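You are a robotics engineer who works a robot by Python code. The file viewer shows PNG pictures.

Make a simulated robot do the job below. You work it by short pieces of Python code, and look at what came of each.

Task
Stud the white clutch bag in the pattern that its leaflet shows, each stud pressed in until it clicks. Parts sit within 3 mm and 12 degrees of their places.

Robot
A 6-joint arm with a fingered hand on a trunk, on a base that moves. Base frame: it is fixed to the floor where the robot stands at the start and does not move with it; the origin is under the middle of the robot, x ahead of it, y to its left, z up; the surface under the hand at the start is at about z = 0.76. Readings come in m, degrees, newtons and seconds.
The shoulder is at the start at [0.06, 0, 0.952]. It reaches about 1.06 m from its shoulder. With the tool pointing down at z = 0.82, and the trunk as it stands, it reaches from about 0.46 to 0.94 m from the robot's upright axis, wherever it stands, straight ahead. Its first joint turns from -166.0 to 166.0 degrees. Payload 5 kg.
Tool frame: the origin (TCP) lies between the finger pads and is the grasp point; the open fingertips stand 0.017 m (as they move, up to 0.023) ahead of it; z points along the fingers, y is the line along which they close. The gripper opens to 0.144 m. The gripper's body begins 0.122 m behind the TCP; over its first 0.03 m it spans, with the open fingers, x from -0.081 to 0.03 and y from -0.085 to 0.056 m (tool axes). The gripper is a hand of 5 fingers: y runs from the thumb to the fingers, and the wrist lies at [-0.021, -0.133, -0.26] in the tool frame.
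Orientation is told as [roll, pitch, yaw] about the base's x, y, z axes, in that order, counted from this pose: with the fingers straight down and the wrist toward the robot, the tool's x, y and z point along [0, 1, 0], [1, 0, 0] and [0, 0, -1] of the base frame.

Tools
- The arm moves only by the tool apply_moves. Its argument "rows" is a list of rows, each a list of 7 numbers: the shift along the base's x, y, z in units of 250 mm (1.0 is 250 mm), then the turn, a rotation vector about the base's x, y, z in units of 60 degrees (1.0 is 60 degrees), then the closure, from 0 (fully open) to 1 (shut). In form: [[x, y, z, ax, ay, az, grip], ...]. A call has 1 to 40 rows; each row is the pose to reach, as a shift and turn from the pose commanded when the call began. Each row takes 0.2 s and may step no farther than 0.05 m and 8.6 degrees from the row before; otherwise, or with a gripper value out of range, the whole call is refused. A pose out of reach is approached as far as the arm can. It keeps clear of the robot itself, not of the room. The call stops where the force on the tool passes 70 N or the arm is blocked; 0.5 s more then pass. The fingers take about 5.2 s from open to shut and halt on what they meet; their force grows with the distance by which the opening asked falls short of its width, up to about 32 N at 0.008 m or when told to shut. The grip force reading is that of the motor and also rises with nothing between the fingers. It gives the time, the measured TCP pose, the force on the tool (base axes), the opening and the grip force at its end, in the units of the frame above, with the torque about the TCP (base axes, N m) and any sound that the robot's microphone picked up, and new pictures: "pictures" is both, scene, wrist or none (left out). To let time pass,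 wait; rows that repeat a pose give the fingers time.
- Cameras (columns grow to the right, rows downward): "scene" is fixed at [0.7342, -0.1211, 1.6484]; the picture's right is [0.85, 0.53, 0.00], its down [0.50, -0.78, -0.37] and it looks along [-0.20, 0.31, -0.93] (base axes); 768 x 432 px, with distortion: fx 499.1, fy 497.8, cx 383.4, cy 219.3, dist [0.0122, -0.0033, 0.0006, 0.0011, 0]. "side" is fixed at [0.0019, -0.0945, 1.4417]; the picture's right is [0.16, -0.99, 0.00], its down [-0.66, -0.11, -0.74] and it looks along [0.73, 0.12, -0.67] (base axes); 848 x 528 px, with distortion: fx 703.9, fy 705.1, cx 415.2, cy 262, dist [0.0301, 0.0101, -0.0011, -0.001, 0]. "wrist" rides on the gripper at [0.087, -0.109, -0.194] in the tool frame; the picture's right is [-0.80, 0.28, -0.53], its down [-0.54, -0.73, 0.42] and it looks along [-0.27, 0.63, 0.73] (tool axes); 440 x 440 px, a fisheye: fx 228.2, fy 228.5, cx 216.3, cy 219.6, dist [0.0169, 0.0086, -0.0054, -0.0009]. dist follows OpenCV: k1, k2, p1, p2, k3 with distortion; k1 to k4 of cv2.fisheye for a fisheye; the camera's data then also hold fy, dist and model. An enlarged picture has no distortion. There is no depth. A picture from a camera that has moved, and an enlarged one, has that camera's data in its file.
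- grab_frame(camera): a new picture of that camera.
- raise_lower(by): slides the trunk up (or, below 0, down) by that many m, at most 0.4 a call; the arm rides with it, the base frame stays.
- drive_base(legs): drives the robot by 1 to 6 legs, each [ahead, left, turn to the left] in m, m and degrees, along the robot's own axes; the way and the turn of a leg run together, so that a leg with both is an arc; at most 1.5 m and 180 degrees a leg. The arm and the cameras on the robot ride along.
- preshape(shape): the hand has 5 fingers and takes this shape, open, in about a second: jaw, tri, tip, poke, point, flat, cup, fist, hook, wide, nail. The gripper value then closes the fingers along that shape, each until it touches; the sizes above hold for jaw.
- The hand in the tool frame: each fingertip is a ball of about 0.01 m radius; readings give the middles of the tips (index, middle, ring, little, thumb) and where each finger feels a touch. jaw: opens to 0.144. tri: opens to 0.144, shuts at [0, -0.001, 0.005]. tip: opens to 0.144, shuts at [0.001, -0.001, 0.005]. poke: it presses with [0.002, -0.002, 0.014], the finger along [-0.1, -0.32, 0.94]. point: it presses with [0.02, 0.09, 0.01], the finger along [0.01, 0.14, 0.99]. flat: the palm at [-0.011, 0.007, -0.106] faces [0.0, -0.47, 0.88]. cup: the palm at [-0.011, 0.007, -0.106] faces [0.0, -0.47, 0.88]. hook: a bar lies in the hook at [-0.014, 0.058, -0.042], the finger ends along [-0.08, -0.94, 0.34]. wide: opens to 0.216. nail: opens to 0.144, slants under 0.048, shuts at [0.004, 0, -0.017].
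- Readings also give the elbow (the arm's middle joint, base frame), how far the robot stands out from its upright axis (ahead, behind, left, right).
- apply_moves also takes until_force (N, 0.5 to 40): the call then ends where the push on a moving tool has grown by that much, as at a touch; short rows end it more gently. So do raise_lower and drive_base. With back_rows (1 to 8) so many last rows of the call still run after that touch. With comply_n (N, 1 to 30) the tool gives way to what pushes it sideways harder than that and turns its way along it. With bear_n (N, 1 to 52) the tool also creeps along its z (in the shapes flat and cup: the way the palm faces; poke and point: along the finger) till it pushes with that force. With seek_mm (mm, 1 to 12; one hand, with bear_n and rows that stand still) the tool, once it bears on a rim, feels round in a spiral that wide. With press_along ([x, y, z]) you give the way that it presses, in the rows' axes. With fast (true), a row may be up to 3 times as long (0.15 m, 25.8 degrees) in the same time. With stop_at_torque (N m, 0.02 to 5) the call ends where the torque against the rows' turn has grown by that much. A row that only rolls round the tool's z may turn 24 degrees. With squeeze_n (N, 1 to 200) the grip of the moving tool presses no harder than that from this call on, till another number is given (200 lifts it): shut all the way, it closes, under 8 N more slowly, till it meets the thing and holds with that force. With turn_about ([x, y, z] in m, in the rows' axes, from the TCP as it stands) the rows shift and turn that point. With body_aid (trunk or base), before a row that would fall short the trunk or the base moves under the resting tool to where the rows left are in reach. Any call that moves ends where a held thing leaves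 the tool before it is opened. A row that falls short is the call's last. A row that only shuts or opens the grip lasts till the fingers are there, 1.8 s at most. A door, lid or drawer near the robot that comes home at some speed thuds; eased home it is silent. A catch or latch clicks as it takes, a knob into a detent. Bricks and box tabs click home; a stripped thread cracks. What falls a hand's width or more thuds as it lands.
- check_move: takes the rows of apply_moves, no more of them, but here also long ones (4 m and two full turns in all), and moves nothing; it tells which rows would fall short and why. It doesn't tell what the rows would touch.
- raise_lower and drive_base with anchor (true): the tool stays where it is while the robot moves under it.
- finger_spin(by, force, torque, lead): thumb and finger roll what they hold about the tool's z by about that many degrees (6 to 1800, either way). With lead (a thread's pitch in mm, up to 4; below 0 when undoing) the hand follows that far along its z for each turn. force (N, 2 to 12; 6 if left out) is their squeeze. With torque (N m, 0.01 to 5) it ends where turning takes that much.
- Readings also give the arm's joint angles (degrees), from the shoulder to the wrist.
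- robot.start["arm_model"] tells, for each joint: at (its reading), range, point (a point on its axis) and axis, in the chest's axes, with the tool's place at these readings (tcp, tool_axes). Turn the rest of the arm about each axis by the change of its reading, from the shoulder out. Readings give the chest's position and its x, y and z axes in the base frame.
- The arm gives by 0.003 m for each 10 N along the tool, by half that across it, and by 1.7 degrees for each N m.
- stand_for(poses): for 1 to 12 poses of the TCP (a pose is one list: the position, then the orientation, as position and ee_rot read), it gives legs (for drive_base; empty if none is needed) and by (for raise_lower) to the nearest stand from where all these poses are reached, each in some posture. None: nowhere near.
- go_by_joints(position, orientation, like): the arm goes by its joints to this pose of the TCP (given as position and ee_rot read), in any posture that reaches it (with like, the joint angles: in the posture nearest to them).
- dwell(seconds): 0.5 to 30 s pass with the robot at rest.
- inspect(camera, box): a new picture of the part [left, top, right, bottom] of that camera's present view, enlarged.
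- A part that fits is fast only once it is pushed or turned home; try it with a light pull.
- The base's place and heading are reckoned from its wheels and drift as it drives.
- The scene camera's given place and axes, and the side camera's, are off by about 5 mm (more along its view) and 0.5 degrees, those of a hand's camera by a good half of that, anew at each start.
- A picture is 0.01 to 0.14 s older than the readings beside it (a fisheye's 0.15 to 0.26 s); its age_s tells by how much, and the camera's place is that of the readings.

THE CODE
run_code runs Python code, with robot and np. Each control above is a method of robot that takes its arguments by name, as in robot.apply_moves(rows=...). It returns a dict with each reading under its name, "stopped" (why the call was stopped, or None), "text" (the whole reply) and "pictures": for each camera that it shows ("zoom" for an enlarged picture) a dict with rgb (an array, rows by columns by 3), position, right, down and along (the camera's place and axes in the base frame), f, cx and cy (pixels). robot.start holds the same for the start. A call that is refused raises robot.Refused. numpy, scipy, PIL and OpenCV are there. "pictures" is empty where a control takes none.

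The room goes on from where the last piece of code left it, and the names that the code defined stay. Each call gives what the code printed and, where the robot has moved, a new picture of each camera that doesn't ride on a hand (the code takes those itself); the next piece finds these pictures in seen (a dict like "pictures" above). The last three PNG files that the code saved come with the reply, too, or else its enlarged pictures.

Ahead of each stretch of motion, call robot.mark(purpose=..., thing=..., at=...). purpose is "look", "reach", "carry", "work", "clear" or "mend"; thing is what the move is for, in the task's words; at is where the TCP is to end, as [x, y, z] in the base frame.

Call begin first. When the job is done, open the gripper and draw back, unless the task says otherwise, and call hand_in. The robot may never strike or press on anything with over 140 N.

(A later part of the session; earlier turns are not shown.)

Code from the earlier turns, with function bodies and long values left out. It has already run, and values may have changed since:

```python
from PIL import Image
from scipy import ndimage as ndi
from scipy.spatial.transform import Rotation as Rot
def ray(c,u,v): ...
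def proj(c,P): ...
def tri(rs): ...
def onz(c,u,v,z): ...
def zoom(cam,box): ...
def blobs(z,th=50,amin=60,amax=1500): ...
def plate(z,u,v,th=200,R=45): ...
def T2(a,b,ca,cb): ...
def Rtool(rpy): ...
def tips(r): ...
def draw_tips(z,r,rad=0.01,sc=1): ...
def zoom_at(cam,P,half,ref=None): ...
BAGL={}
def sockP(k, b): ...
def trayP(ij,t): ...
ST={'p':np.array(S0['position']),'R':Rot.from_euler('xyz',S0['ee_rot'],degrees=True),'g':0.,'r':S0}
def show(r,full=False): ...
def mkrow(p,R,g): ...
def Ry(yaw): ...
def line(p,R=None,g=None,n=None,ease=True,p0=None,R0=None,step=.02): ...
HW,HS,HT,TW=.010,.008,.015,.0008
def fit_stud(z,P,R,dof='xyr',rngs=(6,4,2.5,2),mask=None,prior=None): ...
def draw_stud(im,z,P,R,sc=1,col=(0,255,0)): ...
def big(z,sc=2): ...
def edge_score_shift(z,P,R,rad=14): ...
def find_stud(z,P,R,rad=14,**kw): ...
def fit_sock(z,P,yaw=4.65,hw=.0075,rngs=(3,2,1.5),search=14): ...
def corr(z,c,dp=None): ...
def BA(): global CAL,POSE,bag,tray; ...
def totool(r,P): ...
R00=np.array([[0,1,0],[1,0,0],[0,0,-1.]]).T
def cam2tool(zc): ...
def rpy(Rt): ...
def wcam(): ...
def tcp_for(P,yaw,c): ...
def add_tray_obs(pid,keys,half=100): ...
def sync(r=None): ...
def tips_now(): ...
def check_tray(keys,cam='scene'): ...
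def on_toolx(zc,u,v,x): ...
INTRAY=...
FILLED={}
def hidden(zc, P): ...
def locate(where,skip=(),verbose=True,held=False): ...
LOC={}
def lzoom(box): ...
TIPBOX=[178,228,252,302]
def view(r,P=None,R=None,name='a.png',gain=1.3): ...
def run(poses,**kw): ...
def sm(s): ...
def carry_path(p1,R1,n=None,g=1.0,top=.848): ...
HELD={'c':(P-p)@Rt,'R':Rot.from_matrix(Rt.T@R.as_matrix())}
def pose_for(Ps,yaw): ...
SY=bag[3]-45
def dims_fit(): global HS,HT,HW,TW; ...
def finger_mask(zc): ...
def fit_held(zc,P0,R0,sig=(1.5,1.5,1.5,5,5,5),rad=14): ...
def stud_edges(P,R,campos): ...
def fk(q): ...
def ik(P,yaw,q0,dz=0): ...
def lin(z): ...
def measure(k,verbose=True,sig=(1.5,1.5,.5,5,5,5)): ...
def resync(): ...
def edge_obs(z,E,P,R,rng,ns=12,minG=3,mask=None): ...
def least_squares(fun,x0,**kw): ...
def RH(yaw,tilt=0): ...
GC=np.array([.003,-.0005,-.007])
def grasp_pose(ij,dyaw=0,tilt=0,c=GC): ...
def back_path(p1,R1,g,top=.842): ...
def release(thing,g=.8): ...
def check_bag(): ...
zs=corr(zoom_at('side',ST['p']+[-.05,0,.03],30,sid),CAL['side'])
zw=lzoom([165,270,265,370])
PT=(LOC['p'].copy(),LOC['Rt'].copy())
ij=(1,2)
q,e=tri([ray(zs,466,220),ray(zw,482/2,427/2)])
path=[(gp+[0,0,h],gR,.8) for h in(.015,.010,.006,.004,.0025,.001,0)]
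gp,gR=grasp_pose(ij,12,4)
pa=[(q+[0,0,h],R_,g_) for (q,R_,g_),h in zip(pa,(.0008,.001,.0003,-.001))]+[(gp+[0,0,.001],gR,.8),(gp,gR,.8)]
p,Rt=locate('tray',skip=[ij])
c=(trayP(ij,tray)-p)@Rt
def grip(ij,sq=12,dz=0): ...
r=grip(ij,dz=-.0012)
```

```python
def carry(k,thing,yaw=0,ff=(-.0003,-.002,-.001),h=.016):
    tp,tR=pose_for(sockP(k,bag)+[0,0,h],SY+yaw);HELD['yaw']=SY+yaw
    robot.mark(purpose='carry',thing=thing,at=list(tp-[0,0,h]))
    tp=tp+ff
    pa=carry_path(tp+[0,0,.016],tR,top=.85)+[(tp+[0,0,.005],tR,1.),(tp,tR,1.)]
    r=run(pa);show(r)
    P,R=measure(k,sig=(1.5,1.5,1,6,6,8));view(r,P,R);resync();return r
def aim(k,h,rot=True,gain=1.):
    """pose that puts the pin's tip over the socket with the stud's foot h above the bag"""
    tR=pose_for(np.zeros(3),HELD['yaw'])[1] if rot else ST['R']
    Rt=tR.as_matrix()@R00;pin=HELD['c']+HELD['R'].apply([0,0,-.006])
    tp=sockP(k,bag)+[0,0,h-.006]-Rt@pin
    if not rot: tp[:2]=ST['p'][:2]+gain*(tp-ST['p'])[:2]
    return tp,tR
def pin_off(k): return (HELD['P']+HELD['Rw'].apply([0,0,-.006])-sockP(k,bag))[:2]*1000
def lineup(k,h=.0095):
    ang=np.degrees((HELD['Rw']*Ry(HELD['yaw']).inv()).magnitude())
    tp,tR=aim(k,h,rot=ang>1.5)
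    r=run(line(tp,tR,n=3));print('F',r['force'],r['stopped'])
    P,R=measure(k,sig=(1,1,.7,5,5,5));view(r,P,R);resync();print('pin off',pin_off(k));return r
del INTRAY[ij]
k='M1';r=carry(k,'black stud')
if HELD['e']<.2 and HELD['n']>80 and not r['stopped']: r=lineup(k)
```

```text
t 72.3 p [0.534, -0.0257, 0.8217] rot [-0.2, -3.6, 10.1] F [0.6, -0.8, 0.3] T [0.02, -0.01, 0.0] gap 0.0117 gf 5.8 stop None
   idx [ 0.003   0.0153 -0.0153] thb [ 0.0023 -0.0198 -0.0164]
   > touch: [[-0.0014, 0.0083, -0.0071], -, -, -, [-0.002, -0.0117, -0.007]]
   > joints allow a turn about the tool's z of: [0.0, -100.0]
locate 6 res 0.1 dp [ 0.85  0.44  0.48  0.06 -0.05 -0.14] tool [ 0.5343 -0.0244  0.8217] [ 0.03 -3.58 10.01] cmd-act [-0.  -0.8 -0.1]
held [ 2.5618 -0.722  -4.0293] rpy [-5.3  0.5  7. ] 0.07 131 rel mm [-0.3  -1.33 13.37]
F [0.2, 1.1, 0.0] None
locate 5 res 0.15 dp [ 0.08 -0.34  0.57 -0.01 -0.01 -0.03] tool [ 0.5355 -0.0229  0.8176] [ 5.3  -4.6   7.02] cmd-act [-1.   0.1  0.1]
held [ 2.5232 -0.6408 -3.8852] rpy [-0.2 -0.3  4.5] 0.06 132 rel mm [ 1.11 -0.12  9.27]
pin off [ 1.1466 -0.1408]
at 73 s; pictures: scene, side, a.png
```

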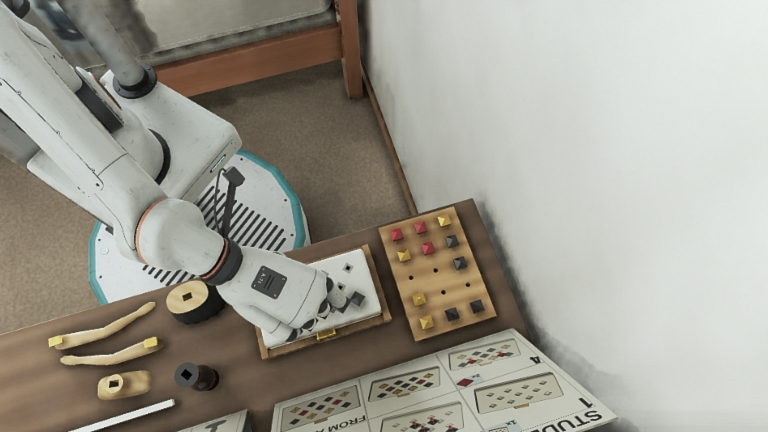

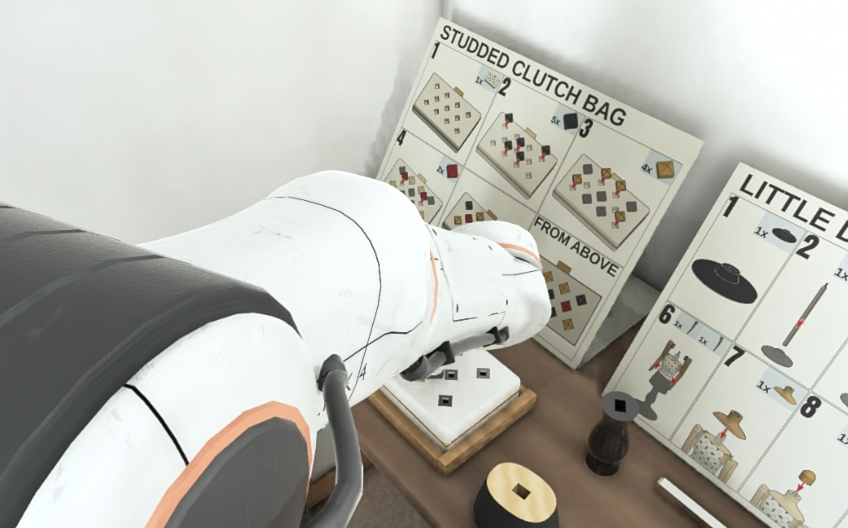

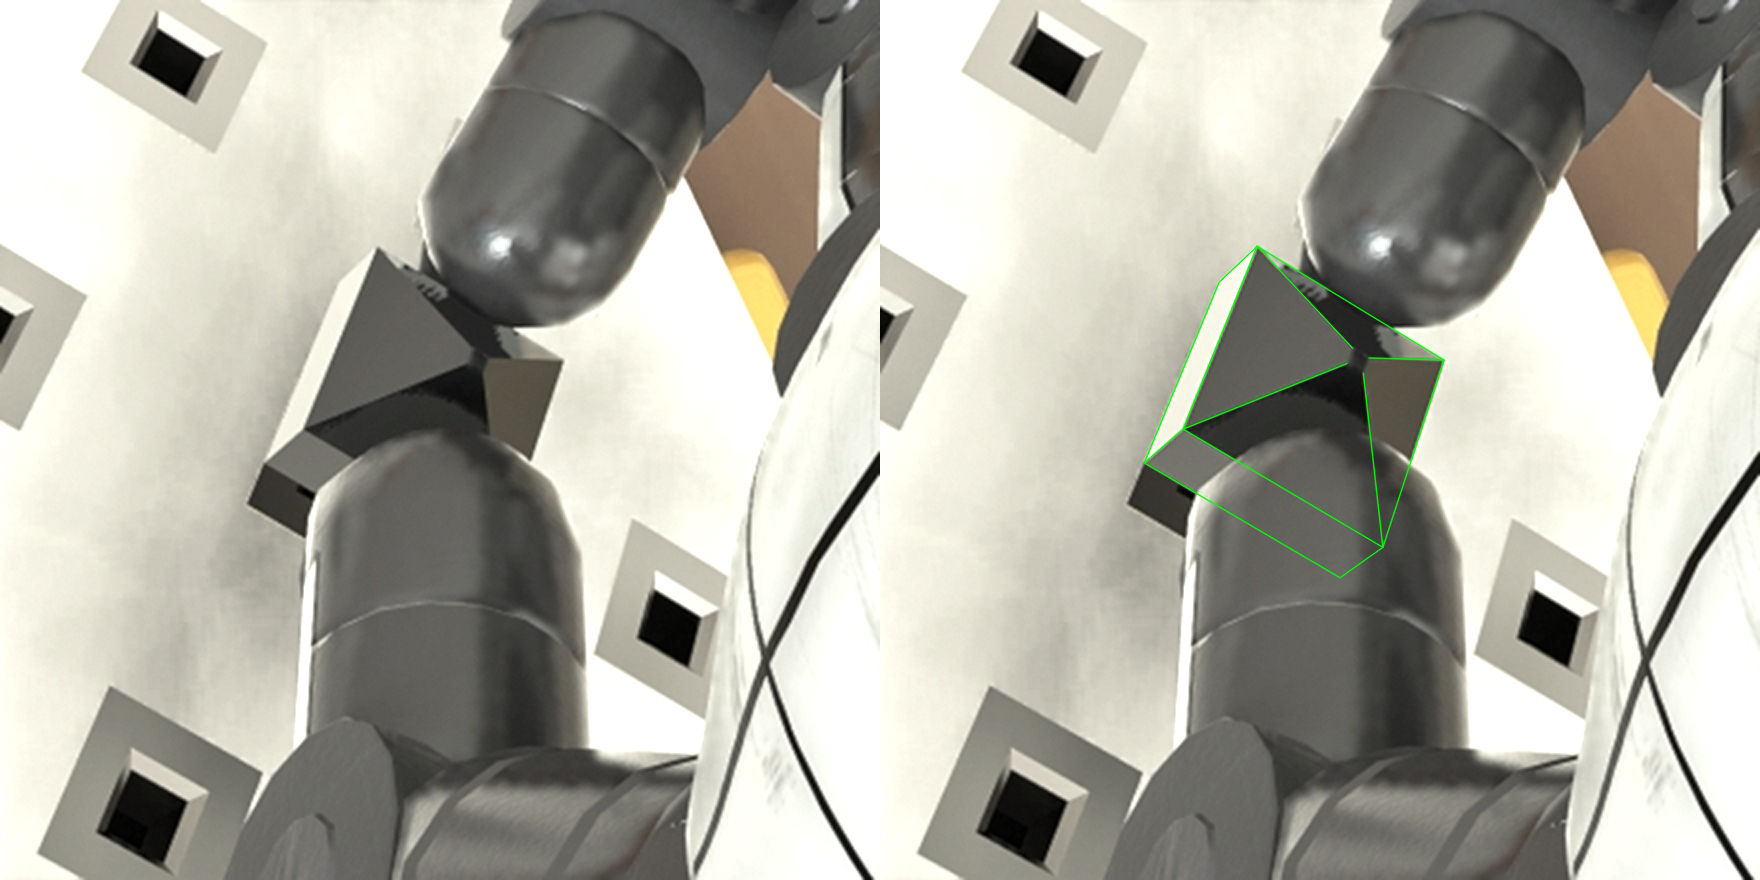

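```python
def press(k,thing,F=8,deep=.004):
    h=(HELD['P']-sockP(k,bag))[2]
    tp,tR=aim(k,h-.0015,rot=False,gain=.85)
    robot.mark(purpose='work',thing=thing,at=list(tp-[0,0,h-.0015]))
    n=int(np.ceil((h-.0015+deep)/.0012))
    pa=line(tp,tR,n=2,ease=False)+line(tp-[0,0,h-.0015+deep],tR,p0=tp,n=n,ease=False)
    r=run(pa,until_force=F);show(r)
    P,R=measure(k,sig=(1.5,1.5,1.5,6,6,6));view(r,P,R);resync()
    return r
def pull(k):
    r=run(line(ST['p']+[0,0,.0028],n=4,ease=False),until_force=2);show(r)
    P,R=measure(k,sig=(1.5,1.5,1.5,6,6,6));resync();return r
r=press(k,'black stud')
if 'snap' in r['text']: r=pull(k)
```

```text
t 76.5 p [0.5317, -0.0245, 0.8085] rot [5.1, -4.6, 6.9] F [0.8, -3.4, 2.3] T [0.05, -0.04, -0.02] gap 0.0126 gf 11.6 stop stopped in row 12: the force on the tool changed by as much as was asked; the commanded pose now lies on the row's line, as far along as the tool got
   idx [ 0.0049  0.0162 -0.0161] thb [ 0.0028 -0.0195 -0.0185]
   > touch: [[0.0003, 0.0085, -0.0083], -, -, -, [-0.0023, -0.0113, -0.0067]]
   > joints allow a turn about the tool's z of: [0.0, -100.0]
   > heard: snap
   > stopped in row 12: the force on the tool changed by as much as was asked; the commanded pose now lies on the row's line, as far along as the tool got
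locate 4 res 0.1 dp [ 2.    0.47 -0.56  0.03  0.01  0.01] tool [ 0.5344 -0.0234  0.8076] [ 5.28 -4.66  7.11] cmd-act [0.1 0.7 0.9]
held [ 2.9708 -0.2966 -4.3479] rpy [ 0.1 -0.   4.6] 0.06 131 rel mm [ 0.24 -0.21 -0.19]
t 77.4 p [0.5318, -0.0243, 0.8088] rot [5.1, -4.6, 7.0] F [-0.6, -1.0, -0.7] T [0.03, 0.03, -0.01] gap 0.0118 gf 11.4 stop stopped in row 2: the force on the tool changed by as much as was asked; the commanded pose now lies on the row's line, as far along as the tool got
   idx [ 0.0049  0.0162 -0.0161] thb [ 0.0034 -0.0192 -0.0185]
   > touch: [[-0.0001, 0.0087, -0.0081], -, -, -, [-0.002, -0.0109, -0.0071]]
   > joints allow a turn about the tool's z of: [0.0, -100.0]
   > stopped in row 2: the force on the tool changed by as much as was asked; the commanded pose now lies on the row's line, as far along as the tool got
locate 4 res 0.1 dp [ 1.82  0.37 -0.53  0.04  0.01 -0.02] tool [ 0.5343 -0.0233  0.8079] [ 5.35 -4.61  7.08] cmd-act [ 0.1 -0.1  0.9]
held [ 2.8666 -0.2263 -4.0226] rpy [ 0.1 -0.   4.7] 0.05 133 rel mm [ 0.25 -0.21 -0.19]
at 77 s; pictures: scene, side, a.png
```

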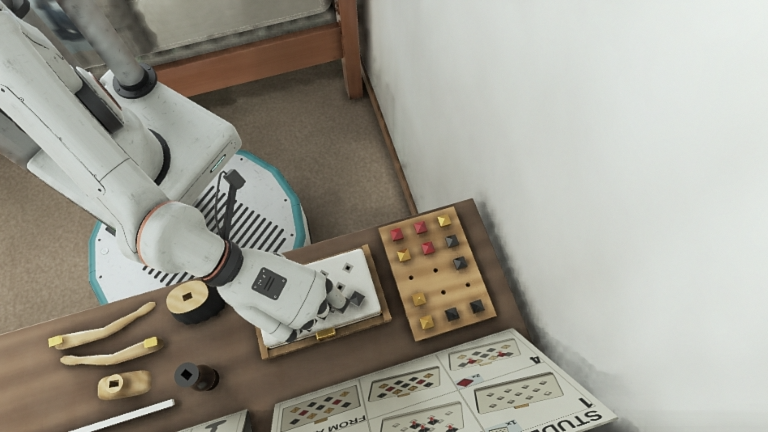

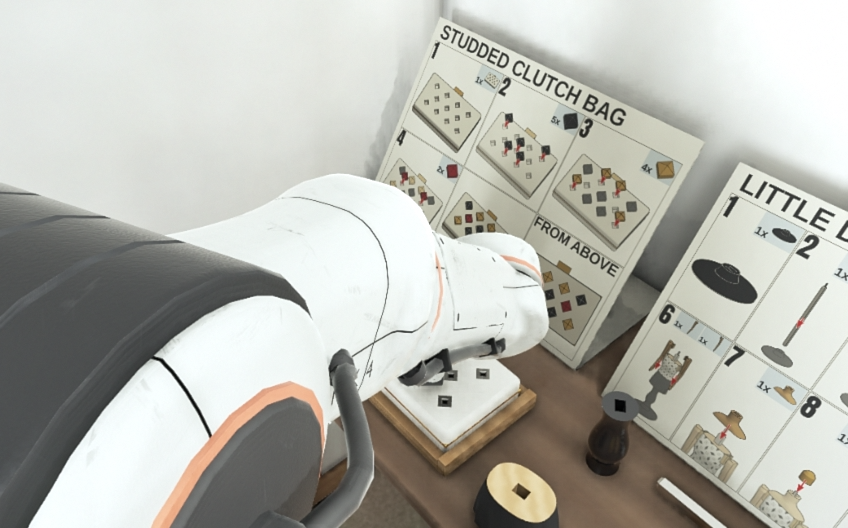

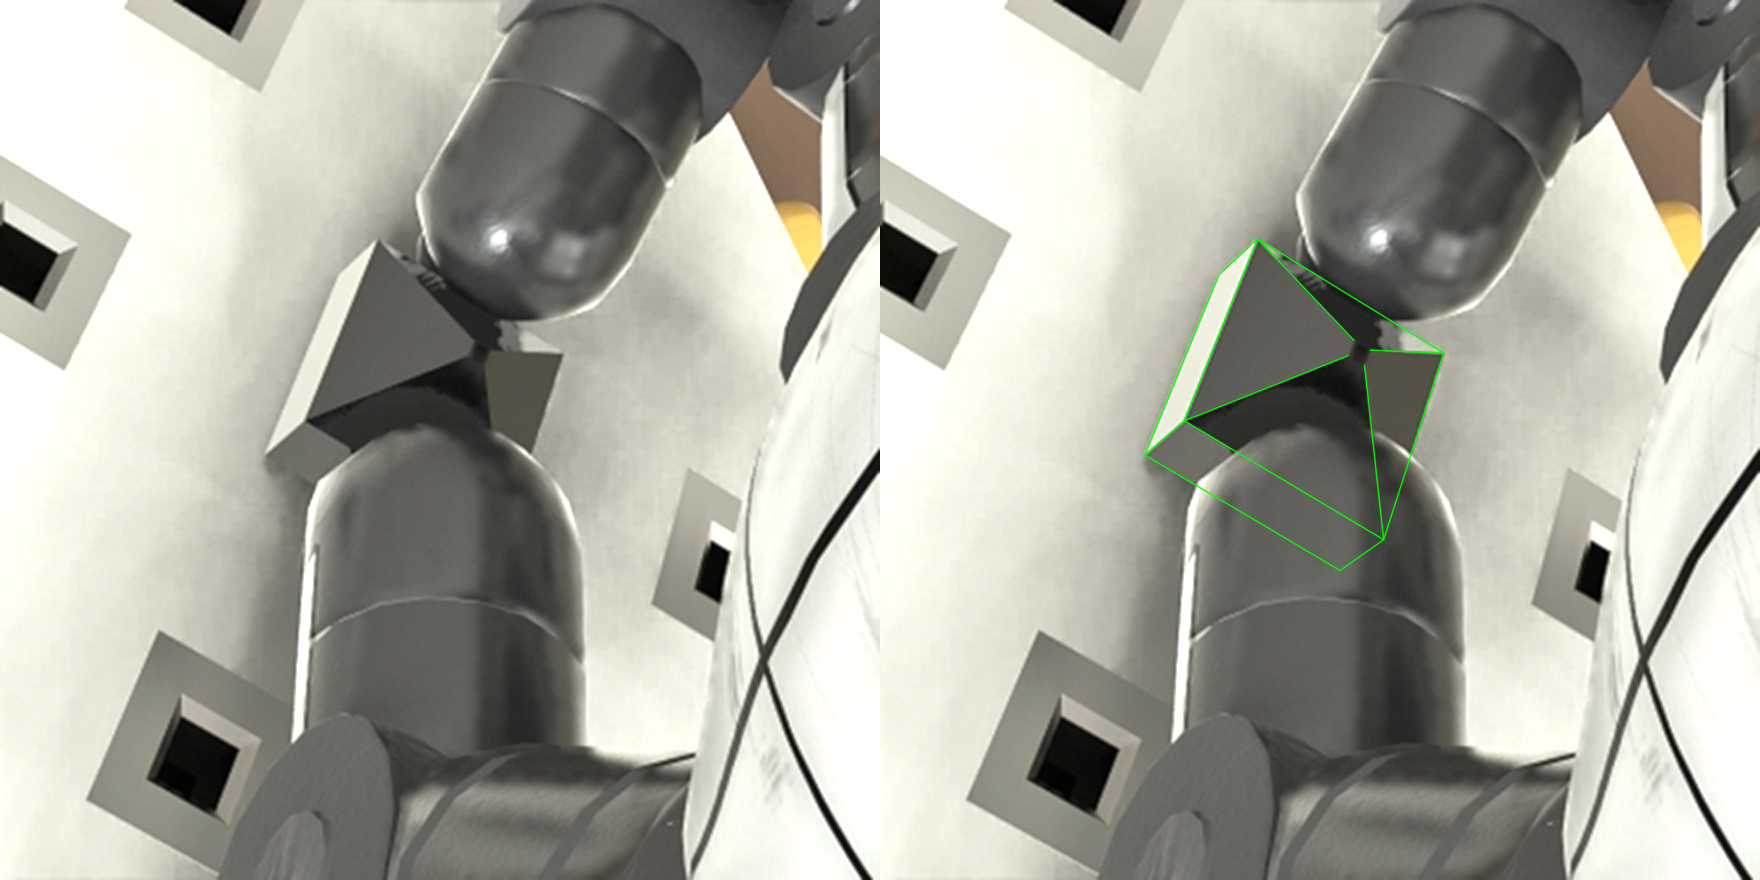

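```python
def pull(k):
    pre=ST['r']['force'][2];F=float(np.clip(pre+2.5,1.5,8));d=.0015+F*.0005
    r=run(line(ST['p']+[0,0,d],n=int(np.ceil(d/.0007)),ease=False),until_force=F);print('pull F',r['force'],'stopped' if r['stopped'] else 'ran out',[l for l in r['text'].split('\n') if 'heard' in l])
    P,R=measure(k,verbose=False,sig=(1.5,1.5,1.5,6,6,6));resync();return (P-sockP(k,bag))[2]<.001
def fetch(ij,thing,dyaw=0,tilt=0,c=GC,g=.8,ff=(0,.0015,-.001)):
    gp,gR=grasp_pose(ij,dyaw,tilt,c)
    robot.mark(purpose='reach',thing=thing,at=list(gp))
    r=run(back_path(gp+[0,0,.016]+ff,gR,g))
    if r['stopped']: show(r);return None
    p,Rt=locate('tray',skip=[ij]);resync()
    r=run([(gp+[0,0,h],gR,g) for h in(.013,.009,.005,.003,.0013,0)],until_force=3);show(r)
    p,Rt=locate('tray',skip=[ij]);resync();c_=(trayP(ij,tray)-p)@Rt;print('stud in tool',c_*1000)
    return c_
assert pull(k)
r=release('black stud');FILLED[k]='black'
ij=(2,2);c=fetch(ij,'black stud',0,2)
if c is not None and np.abs(c-GC).max()<.002: r=grip(ij)
```

```text
pull F [-0.6, -1.3, 1.0] stopped []
held [ 2.7468 -0.3138 -3.4305] rpy [0.1 0.  4.7] 0.05 132 rel mm [ 0.37 -0.24 -0.41]
locate 8 res 0.08 dp [ 0.37 -0.57 -1.25 -0.   -0.02 -0.03] tool [0.7117 0.1708 0.7834] [ 0.17 -1.84 49.62] cmd-act [1.6 0.6 0.7]
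t 87.1 p [0.7144, 0.1705, 0.771] rot [-0.2, -2.2, 49.1] F [-0.2, 0.2, 0.1] T [-0.01, -0.02, -0.01] gap 0.0295 gf 0.1 stop None
   idx [ 0.0037  0.0241 -0.0162] thb [ 0.0031 -0.0256 -0.018 ]
   > joints allow a turn about the tool's z of: [20.0, -80.0]
locate 6 res 0.08 dp [ 0.66 -1.07  1.88  0.03 -0.07 -0.16] tool [0.7141 0.1705 0.7716] [-0.02 -2.19 49.14] cmd-act [-0.9 -0.6 -2.6]
stud in tool [ 3.2284 -1.6381 -4.4935]
at 87 s; pictures: scene, side, 211_zoom.png, 215_zoom.png, 218_zoom.png
```

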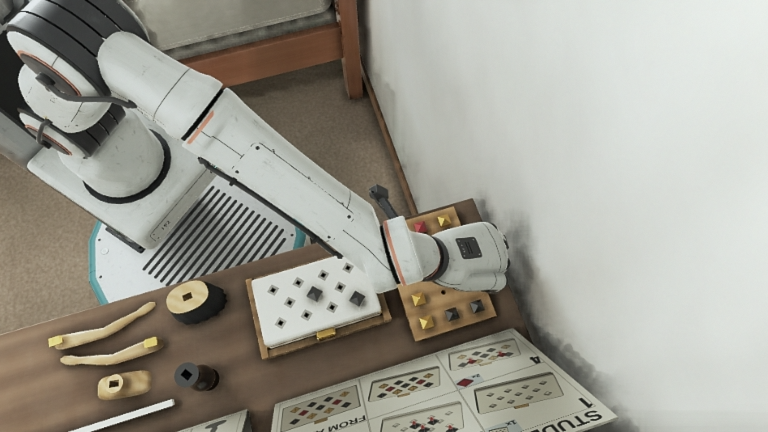

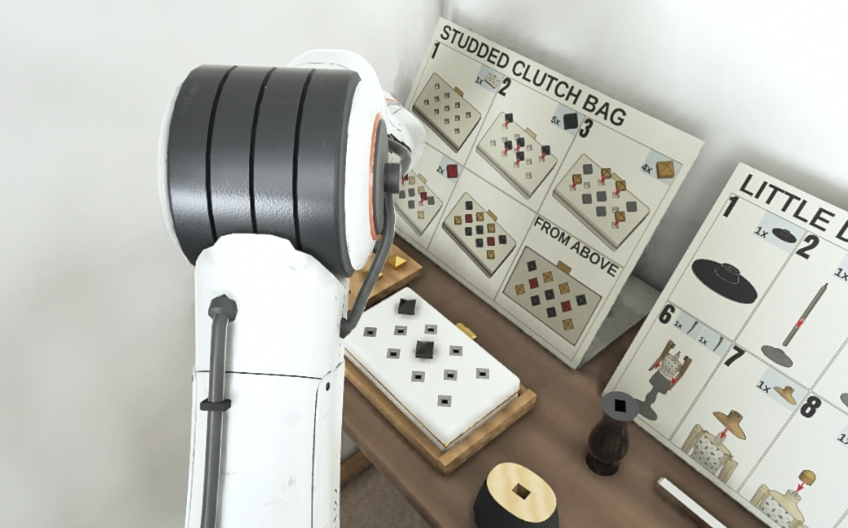

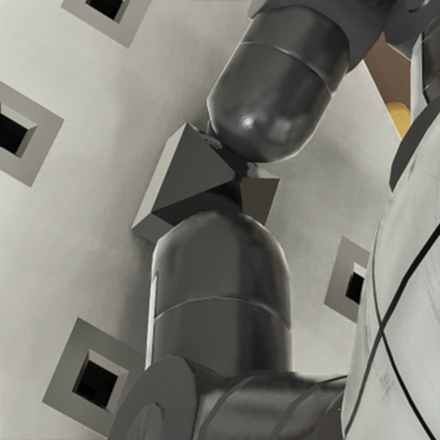

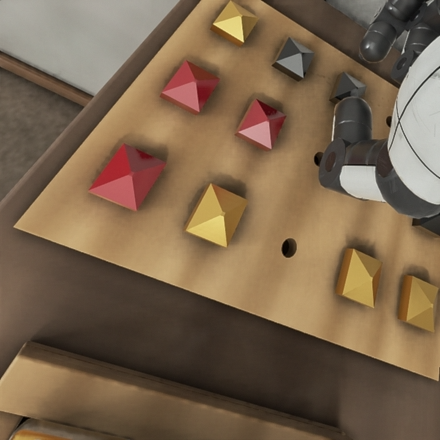

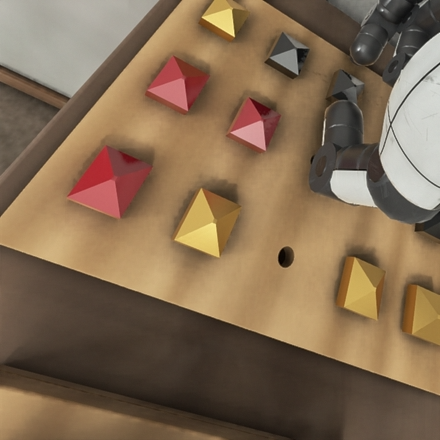

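```python
def grip(ij,sq=12,c=GC):
    d=(trayP(ij,tray)-LOC['Rt']@c)-LOC['p'];q=ST['p']+d*.9
    pre=[(q,ST['R'],ST['g'])] if np.linalg.norm(d)>.001 else []
    if not pre:q=ST['p']
    r=run(pre+[(q,ST['R'],1.0)]*3,squeeze_n=sq);show(r)
    p,Rt=locate('tray',skip=[ij]);zc=lin(lzoom(TIPBOX));best=None
    y0=rpy(Rt)[2];yb=tray[3]+90*np.round((y0-tray[3])/90)
    for dy in(0,.5,1):
        o=fit_held(zc,trayP(ij,tray),Ry(yb+dy*(y0-yb)),sig=(1.5,1.5,.7,5,5,10))
        if best is None or o[3]/(o[2]+.15)>best[3]/(best[2]+.15):best=o
    P,R,e,n,C=best
    HELD.update(c=(P-p)@Rt,R=Rot.from_matrix(Rt.T@R.as_matrix()))
    print('gripped',HELD['c']*1000,'rpy',np.round(R.as_euler('xyz',degrees=True),1),round(e,2),n,'rel',np.round((P-trayP(ij,tray))*1000,1))
    view(r,P,R);resync()
    return .009<r['finger_gap']<.019 and e<.2 and n>70 and abs(R.as_euler('xyz',degrees=True)[:2]).max()<5
p,Rt=locate('tray',skip=[ij]);resync()
if grip(ij):
    del INTRAY[ij];k='N1';r=carry(k,'black stud',ff=(0,-.001,0))
    if HELD['e']<.2 and HELD['n']>80 and not r['stopped']: r=lineup(k)
```

```text
locate 6 res 0.08 dp [ 0.66 -1.07  1.88  0.02 -0.07 -0.16] tool [0.7141 0.1705 0.7716] [-0.02 -2.19 49.14] cmd-act [-0.  0. -0.]
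t 89.2 p [0.714, 0.169, 0.7694] rot [-0.2, -2.2, 49.1] F [-0.1, -0.8, -0.7] T [0.02, -0.04, -0.01] gap 0.0134 gf 12.2 stop None
   idx [ 0.004   0.0156 -0.0162] thb [ 0.004  -0.0207 -0.0183]
   > mean force: [-0.35, -0.15, -0.13]
   > touch: [[0.0012, 0.0092, -0.0115], -, -, -, [0.0006, -0.0112, -0.0116]]
   > joints allow a turn about the tool's z of: [20.0, -80.0]
locate 6 res 0.1 dp [-0.91 -0.93 -0.27 -0.05 -0.   -0.05] tool [0.7131 0.1699 0.768 ] [ 0.04 -2.21 49.11] cmd-act [ 0.2 -0.   1.3]
gripped [ 1.449  -0.6919 -8.2937] rpy [ 0.2  0.1 50.2] 0.06 92 rel [ 0.9 -1.1  0.2]
t 93.1 p [0.5263, 0.0119, 0.8202] rot [-0.5, -1.9, 3.8] F [0.4, 0.4, -0.3] T [-0.01, -0.01, 0.01] gap 0.0134 gf 11.4 stop None
   idx [ 0.004   0.0156 -0.0162] thb [ 0.004  -0.0207 -0.0183]
   > touch: [[0.0007, 0.0095, -0.0104], -, -, -, [0.0015, -0.0115, -0.0111]]
   > joints allow a turn about the tool's z of: [0.0, 0.0]
locate 1 res 0.02 dp [ 2.09 -1.01  1.47 -0.06 -0.12 -0.02] tool [0.5285 0.0108 0.8226] [-0.43 -2.1   3.75] cmd-act [-2.   1.6 -2.6]
held [ 1.3291 -0.5331 -8.0439] rpy [-0.3  0.1  4.9] 0.04 111 rel mm [ 2.15 -2.68 18.32]
F [1.1, -1.2, 1.9] None
locate 1 res 0.01 dp [ 0.58 -0.76  0.65 -0.04 -0.05 -0.02] tool [0.5233 0.0142 0.8131] [-0.46 -1.96  3.88] cmd-act [ 3.1 -0.7  0.7]
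held [ 1.4962 -0.6967 -8.3437] rpy [-0.1  0.3  5. ] 0.1 113 rel mm [-3.28  0.87  9.08]
pin off [-3.3104  0.8571]
at 95 s; pictures: scene, side, a.png
```

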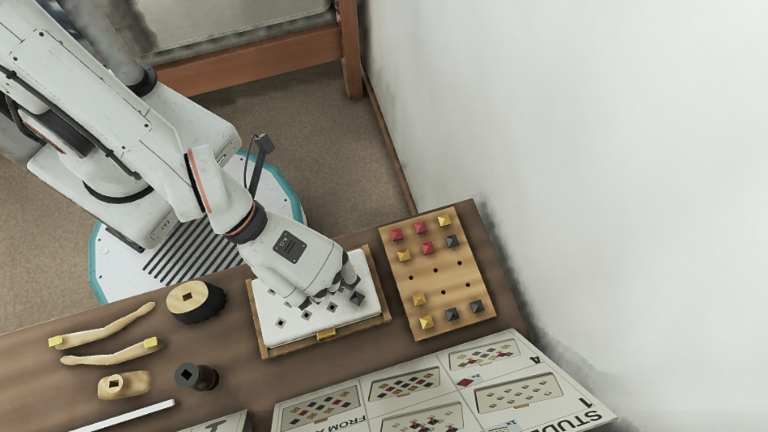

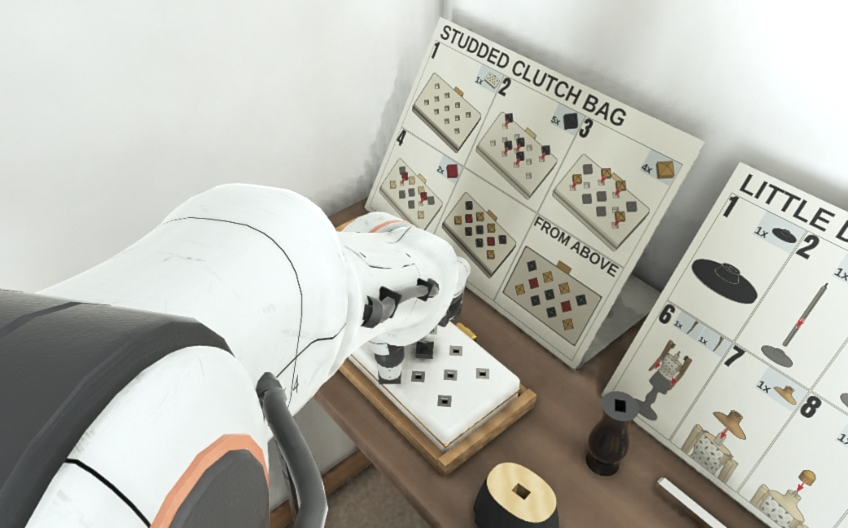

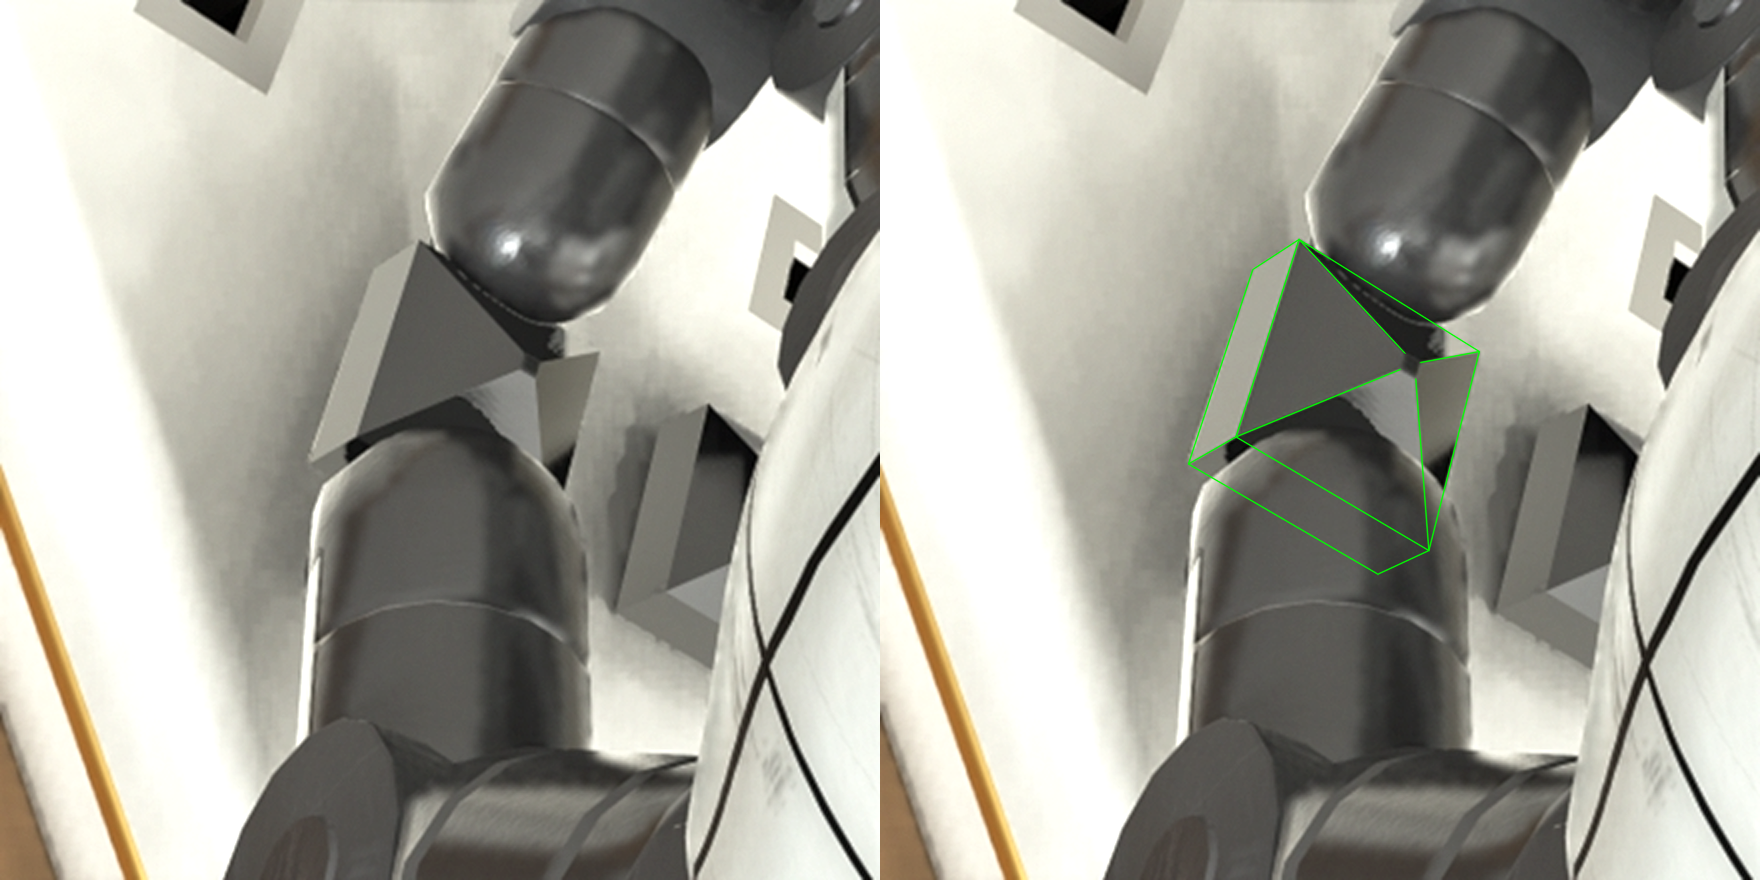

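```python
import time
def update_bag(verbose=True):
    global SY
    X=[]
    for cam,box in(('side',[340,285,510,415]),('scene',[240,250,400,360])):
        zc=corr(zoom(cam,box),CAL[cam])
        for kk in BAGL:
            try:
                if kk in FILLED: P,R,e,n=find_stud(zc,sockP(kk,bag),Ry(SY),rad=6);ok=e<.15 and n>75
                else: P,e,n=fit_sock(zc,sockP(kk,bag),SY,search=6);ok=e<.2 and n>=(44 if cam=='side' else 38)
                if ok: X.append((kk,P))
            except Exception: pass
    if len(X)<3: print('bag: too few',len(X));return
    def mk(x): b=bag.copy();b[:2]+=x[:2]/1000;b[3]+=x[2];return b
    f=least_squares(lambda x:np.r_[np.concatenate([(sockP(kk,mk(x))-P)[:2]*1e4 for kk,P in X]),x/[1,1,.5]],np.zeros(3),loss='cauchy',f_scale=3)
    bag[:]=mk(f.x);SY=bag[3]-45
    if verbose: print('bag',len(X),'shift',np.round(f.x,2),'res mm',round(np.median(abs(f.fun[:-3]))/10,2),round(abs(f.fun[:-3]).max()/10,2),bag[:4])
t0=time.time();update_bag();print(time.time()-t0)
w=wcam();Image.fromarray(big(w)).save('a.png')
```

```text
bag 9 shift [-0.58  0.82  0.02] res mm 0.02 0.04 [ 0.5326 -0.0199  0.8123 49.4875]
2.9130706787109375
at 95 s; pictures: a.png
```

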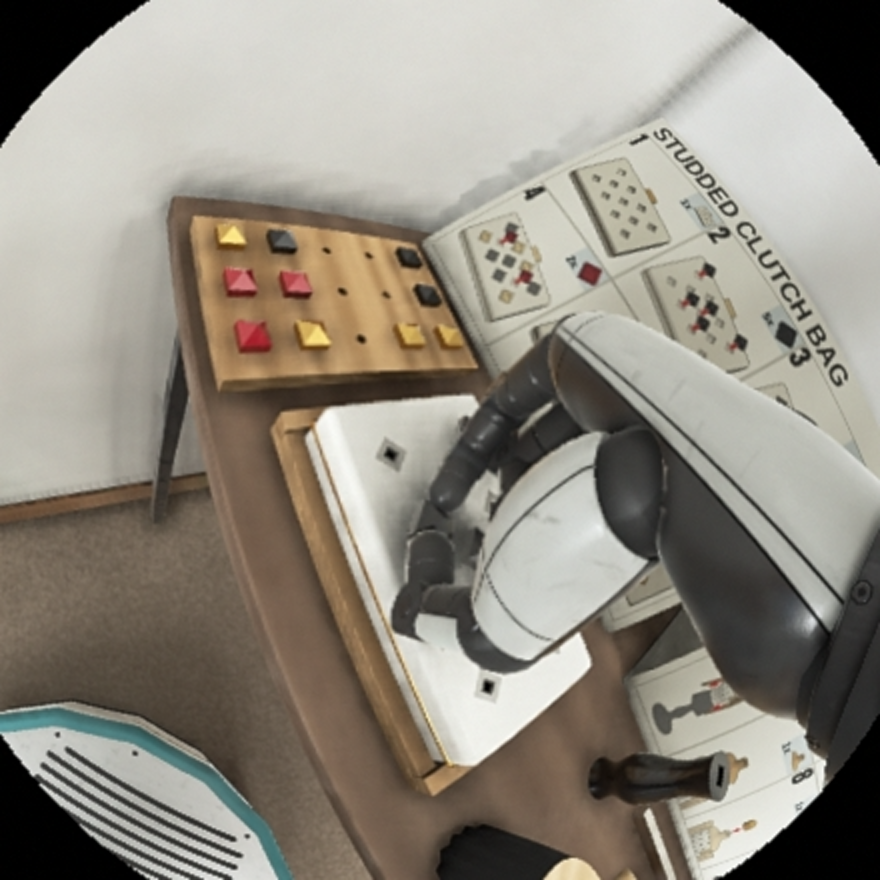

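```python
def fit_hole(z,P,rad=.0041,search=7):
    g=ndi.gaussian_filter(z['rgb'].astype(float).mean(2),1.5);c=proj(z,P);u,v=np.round(c).astype(int)
    sub=g[v-search:v+search+1,u-search:u+search+1];m=sub<(sub.min()+np.percentile(g[max(0,v-22):v+23,max(0,u-22):u+23],70))/2
    y,x=ndi.center_of_mass(m);P=onz(z,u-search+x,v-search+y,P[2])
    im=ndi.gaussian_filter(z['rgb'].astype(float).mean(2),.6)
    a=np.linspace(0,2*np.pi,24,endpoint=False);D=np.c_[np.cos(a),np.sin(a),0*a];rs=np.linspace(.45,1.55,45)*rad
    for it in range(3):
        uv=proj(z,P+D[:,None,:]*rs[None,:,None]);pr=ndi.map_coordinates(im,[uv[...,1],uv[...,0]],order=1)
        gr=ndi.gaussian_filter1d(np.gradient(pr,axis=1),2,axis=1);rr=rs[gr.argmax(1)]
        f=least_squares(lambda x:(rr*1000-x[2]-D[:,:2]@x[:2]),[0,0,rad*1000],loss='cauchy',f_scale=.2);P=P+[f.x[0]/1000,f.x[1]/1000,0]
    return P,float(np.percentile(abs(f.fun),75)),f.x[2]
def locate(where,skip=(),verbose=True):
    w=wcam();wc=corr(w,CAL['wrist']);p0,Rt0=cam2tool(wc)
    ft=[('stud' if (i,j) in INTRAY else 'hole',(i,j),trayP((i,j),tray),tray[3]) for i in range(3) for j in range(5) if (i,j) not in skip]
    fb=[('stud' if k in FILLED else 'sock',k,sockP(k,bag),bag[3]-45) for k in BAGL if k not in skip] if where=='bag' else []
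    def fuv(P):
        d=P-wc['position'];x,y,z=d@wc['right'],d@wc['down'],d@wc['along'];r=np.hypot(x,y);th=np.arctan2(r,z);return np.array([216.3+228.2*th*x/r,219.6+228.2*th*y/r]),th
    groups=[]
    for fs in(ft,fb):
        fs=[f for f in fs if not hidden(wc,f[2]) and fuv(f[2])[1]<.92]
        while fs:
            U=np.array([fuv(f[2])[0] for f in fs]);cands=[(a+b)/2 for a in U for b in U]
            cnt=[(np.abs(U-c).max(1)<58).sum() for c in cands];c=cands[int(np.argmax(cnt))];m=np.abs(U-c).max(1)<58
            lo,hi=U[m].min(0),U[m].max(0);c=(lo+hi)/2;half=max(40,(hi-lo).max()/2+22)
            groups.append((zoom('wrist',np.clip([c[0]-half,c[1]-half,c[0]+half,c[1]+half],0,440)),[f for f,a in zip(fs,m) if a]))
            fs=[f for f,a in zip(fs,m) if not a]
            if fs and isinstance(fs[0][1],tuple) and where=='bag':break
    x=np.zeros(8)
    for it in range(2):
        O=[]
        for gi,(z,fs) in enumerate(groups):
            zc=lin(corr(z,CAL['wrist'],x[:6]))
            for kind,k,P0,yw in fs:
                uv=proj(zc,P0);rad=int(np.ceil(zc['f']/np.linalg.norm(P0-zc['position'])*(.003 if it==0 else .0008)))
                if not(25<uv[0]<415 and 25<uv[1]<415):continue
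                try:
                    if kind=='stud': P,R,e,n=find_stud(zc,P0,Ry(yw),rad=rad);h=np.array([0,0,HS]);ok=e<.2 and n>=35
                    elif kind=='sock': P,e,n=fit_sock(zc,P0,yw,search=rad,hw=.00755);h=0;ok=e<.6 and n>=14
                    else: P,e,n=fit_hole(zc,P0,search=min(20,rad+6));h=0;ok=e<.2 and abs(n-4.1)<.35
                except Exception: continue
                if ok: O.append((gi,k,P0+h,proj(zc,P+h),zc['f']/np.linalg.norm(P0-zc['position'])/1000*(.15 if kind!='hole' else .25)))
        def res(x):
            cs=[corr(g[0],CAL['wrist'],x[:6]) for g in groups];sh=np.array([x[6],x[7],0])/1000
            return np.r_[np.concatenate([(proj(cs[o[0]],o[2]+(sh if isinstance(o[1],str) else 0))-o[3])/o[4] for o in O]),x/[2,2,2,.15,.15,.15,.7,.7]]
        f=least_squares(res,x,loss='soft_l1');f=least_squares(res,f.x,loss='cauchy');x=f.x
    dp=x[:6].copy();dp[:2]-=x[6:8]
    zc=corr(groups[-1][0],CAL['wrist'],dp);p,Rt=cam2tool(zc)
    if verbose: print('locate',len(O),[o[1] for o in O if isinstance(o[1],str)],'res',round(np.median(abs(f.fun[:-8])),2),round(abs(f.fun[:-8]).max(),2),'dp',np.round(x,2),'tool',p,np.round(rpy(Rt),2),'cmd-act',np.round((ST['p']-p)*1000,1))
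    LOC.update(zc=zc,O=O,dp=dp,p=p,Rt=Rt);return p,Rt
t0=time.time(); P,R=measure(k,sig=(1.5,1.5,1,5,5,5)); print(time.time()-t0,pin_off(k))
```

```text
locate 14 ['N0'] res 0.13 0.53 dp [ 0.71  0.04 -0.49  0.01 -0.1  -0.12  0.03 -0.05] tool [0.5234 0.015  0.812 ] [-0.42 -2.01  3.78] cmd-act [-0.1 -0.8  1.1]
held [ 1.5058 -0.7078 -8.3632] rpy [-0.   0.2  4.9] 0.1 112 rel mm [-2.58  0.84  8.  ]
4.441300392150879 [-2.6037  0.8314]
at 95 s; pictures: 242_zoom.png, 243_zoom.png, 244_zoom.png
```

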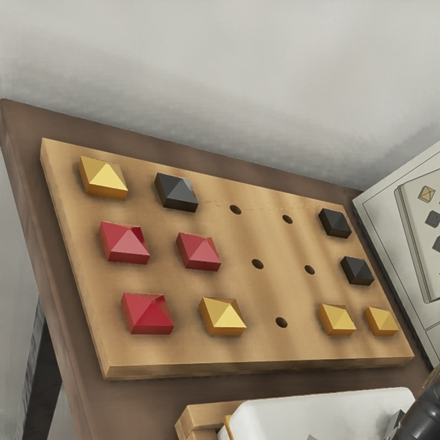

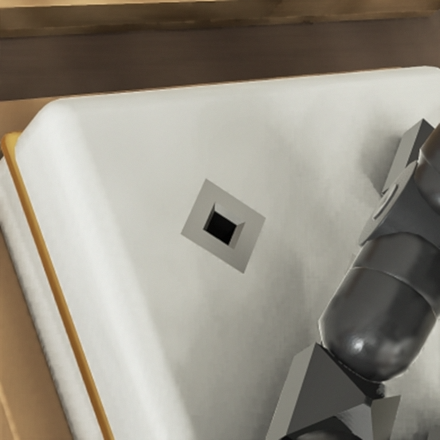

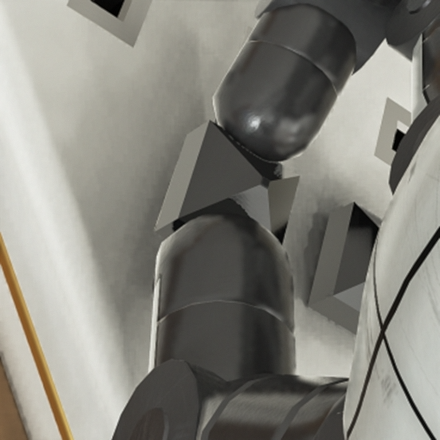

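```python
resync();tp,tR=aim(k,.009,rot=False,gain=.9)
r=run(line(tp,tR,n=2));print(r['force'])
update_bag();P,R=measure(k,sig=(1.5,1.5,1,5,5,5));resync();print(pin_off(k))
if np.linalg.norm(pin_off(k))<1.6:
    r=press(k,'black stud')
    if 'snap' in r['text']: print(pull(k))
```

```text
[0.1, -0.4, -0.1]
bag 9 shift [-0.  0.  0.] res mm 0.02 0.04 [ 0.5326 -0.0199  0.8123 49.4884]
locate 15 ['N0'] res 0.06 0.66 dp [-1.62  0.32 -1.11 -0.2   0.01  0.01 -0.07 -0.15] tool [0.5241 0.0159 0.8113] [-0.41 -1.95  3.78] cmd-act [ 1.7 -1.7  1.7]
held [ 1.2624 -0.5218 -8.0869] rpy [-0.3  0.3  5.3] 0.05 111 rel mm [-1.69  1.53  7.06]
[-1.7274  1.4916]
at 95 s; pictures: scene, side, 249_zoom.png, 250_zoom.png, 251_zoom.png
```

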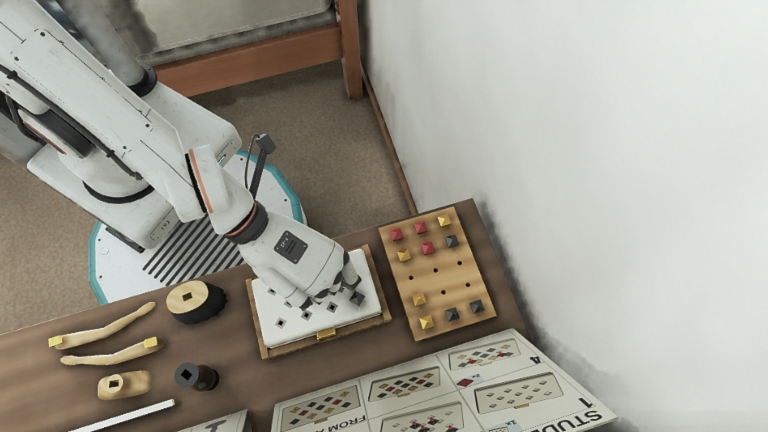

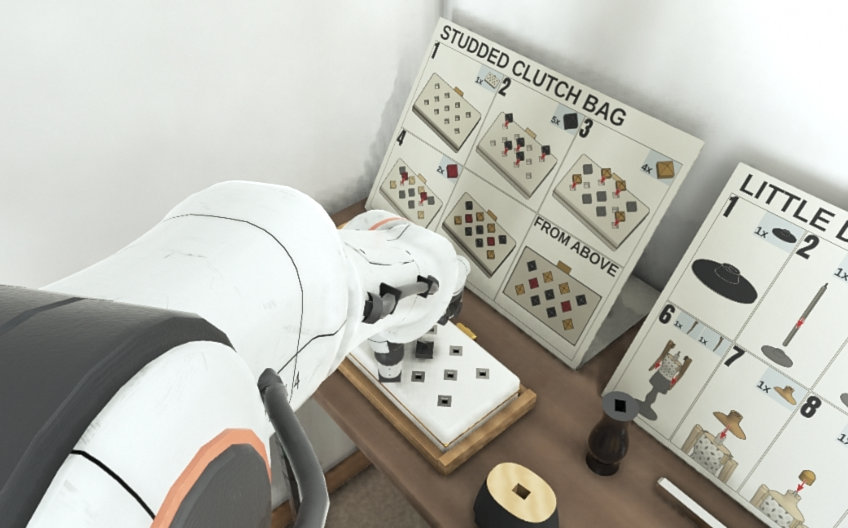

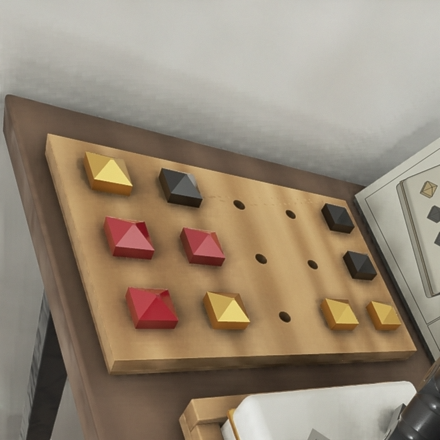

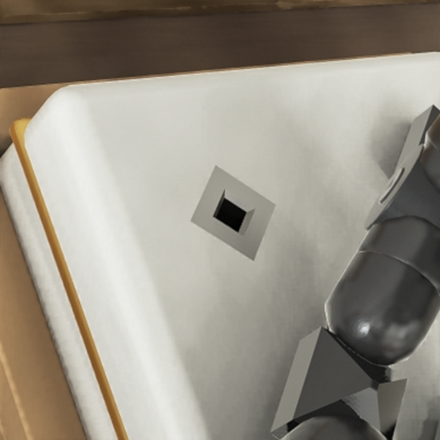

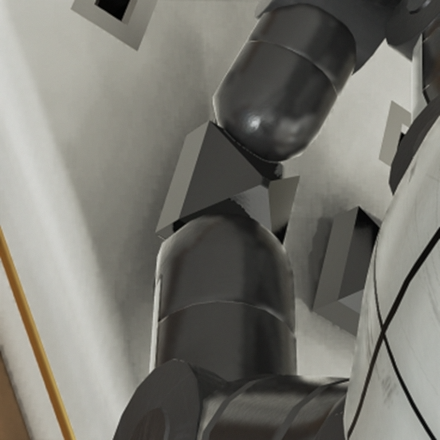

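```python
r=press(k,'black stud')
if 'snap' in r['text']: print(pull(k))
```

```text
t 97.9 p [0.5264, 0.0125, 0.805] rot [-0.5, -2.1, 3.8] F [-2.2, -1.0, 2.0] T [0.06, -0.03, 0.01] gap 0.0134 gf 12.0 stop stopped in row 10: the force on the tool changed by as much as was asked; the commanded pose now lies on the row's line, as far along as the tool got
   idx [ 0.0041  0.0148 -0.016 ] thb [ 0.004  -0.0207 -0.0183]
   > touch: [[0.0011, 0.008, -0.0114], -, -, -, [0.0, -0.0116, -0.0111]]
   > joints allow a turn about the tool's z of: [0.0, 0.0]
   > heard: snap
   > stopped in row 10: the force on the tool changed by as much as was asked; the commanded pose now lies on the row's line, as far along as the tool got
locate 15 ['N0'] res 0.12 0.97 dp [-0.33  0.27 -0.98 -0.04 -0.11 -0.08  1.5  -0.31] tool [0.5262 0.0143 0.8043] [-0.45 -2.01  3.78] cmd-act [-0.7  0.3  0.7]
held [ 1.1938 -0.8713 -8.0766] rpy [0.  0.2 5.6] 0.07 108 rel mm [ 0.08 -0.17 -0.05]
pull F [-2.5, -3.0, 0.5] stopped []
held [ 1.3245 -1.0373 -6.9283] rpy [0.  0.1 5.6] 0.06 107 rel mm [ 0.17 -0.18 -0.17]
True
at 100 s; pictures: scene, side, a.png
```

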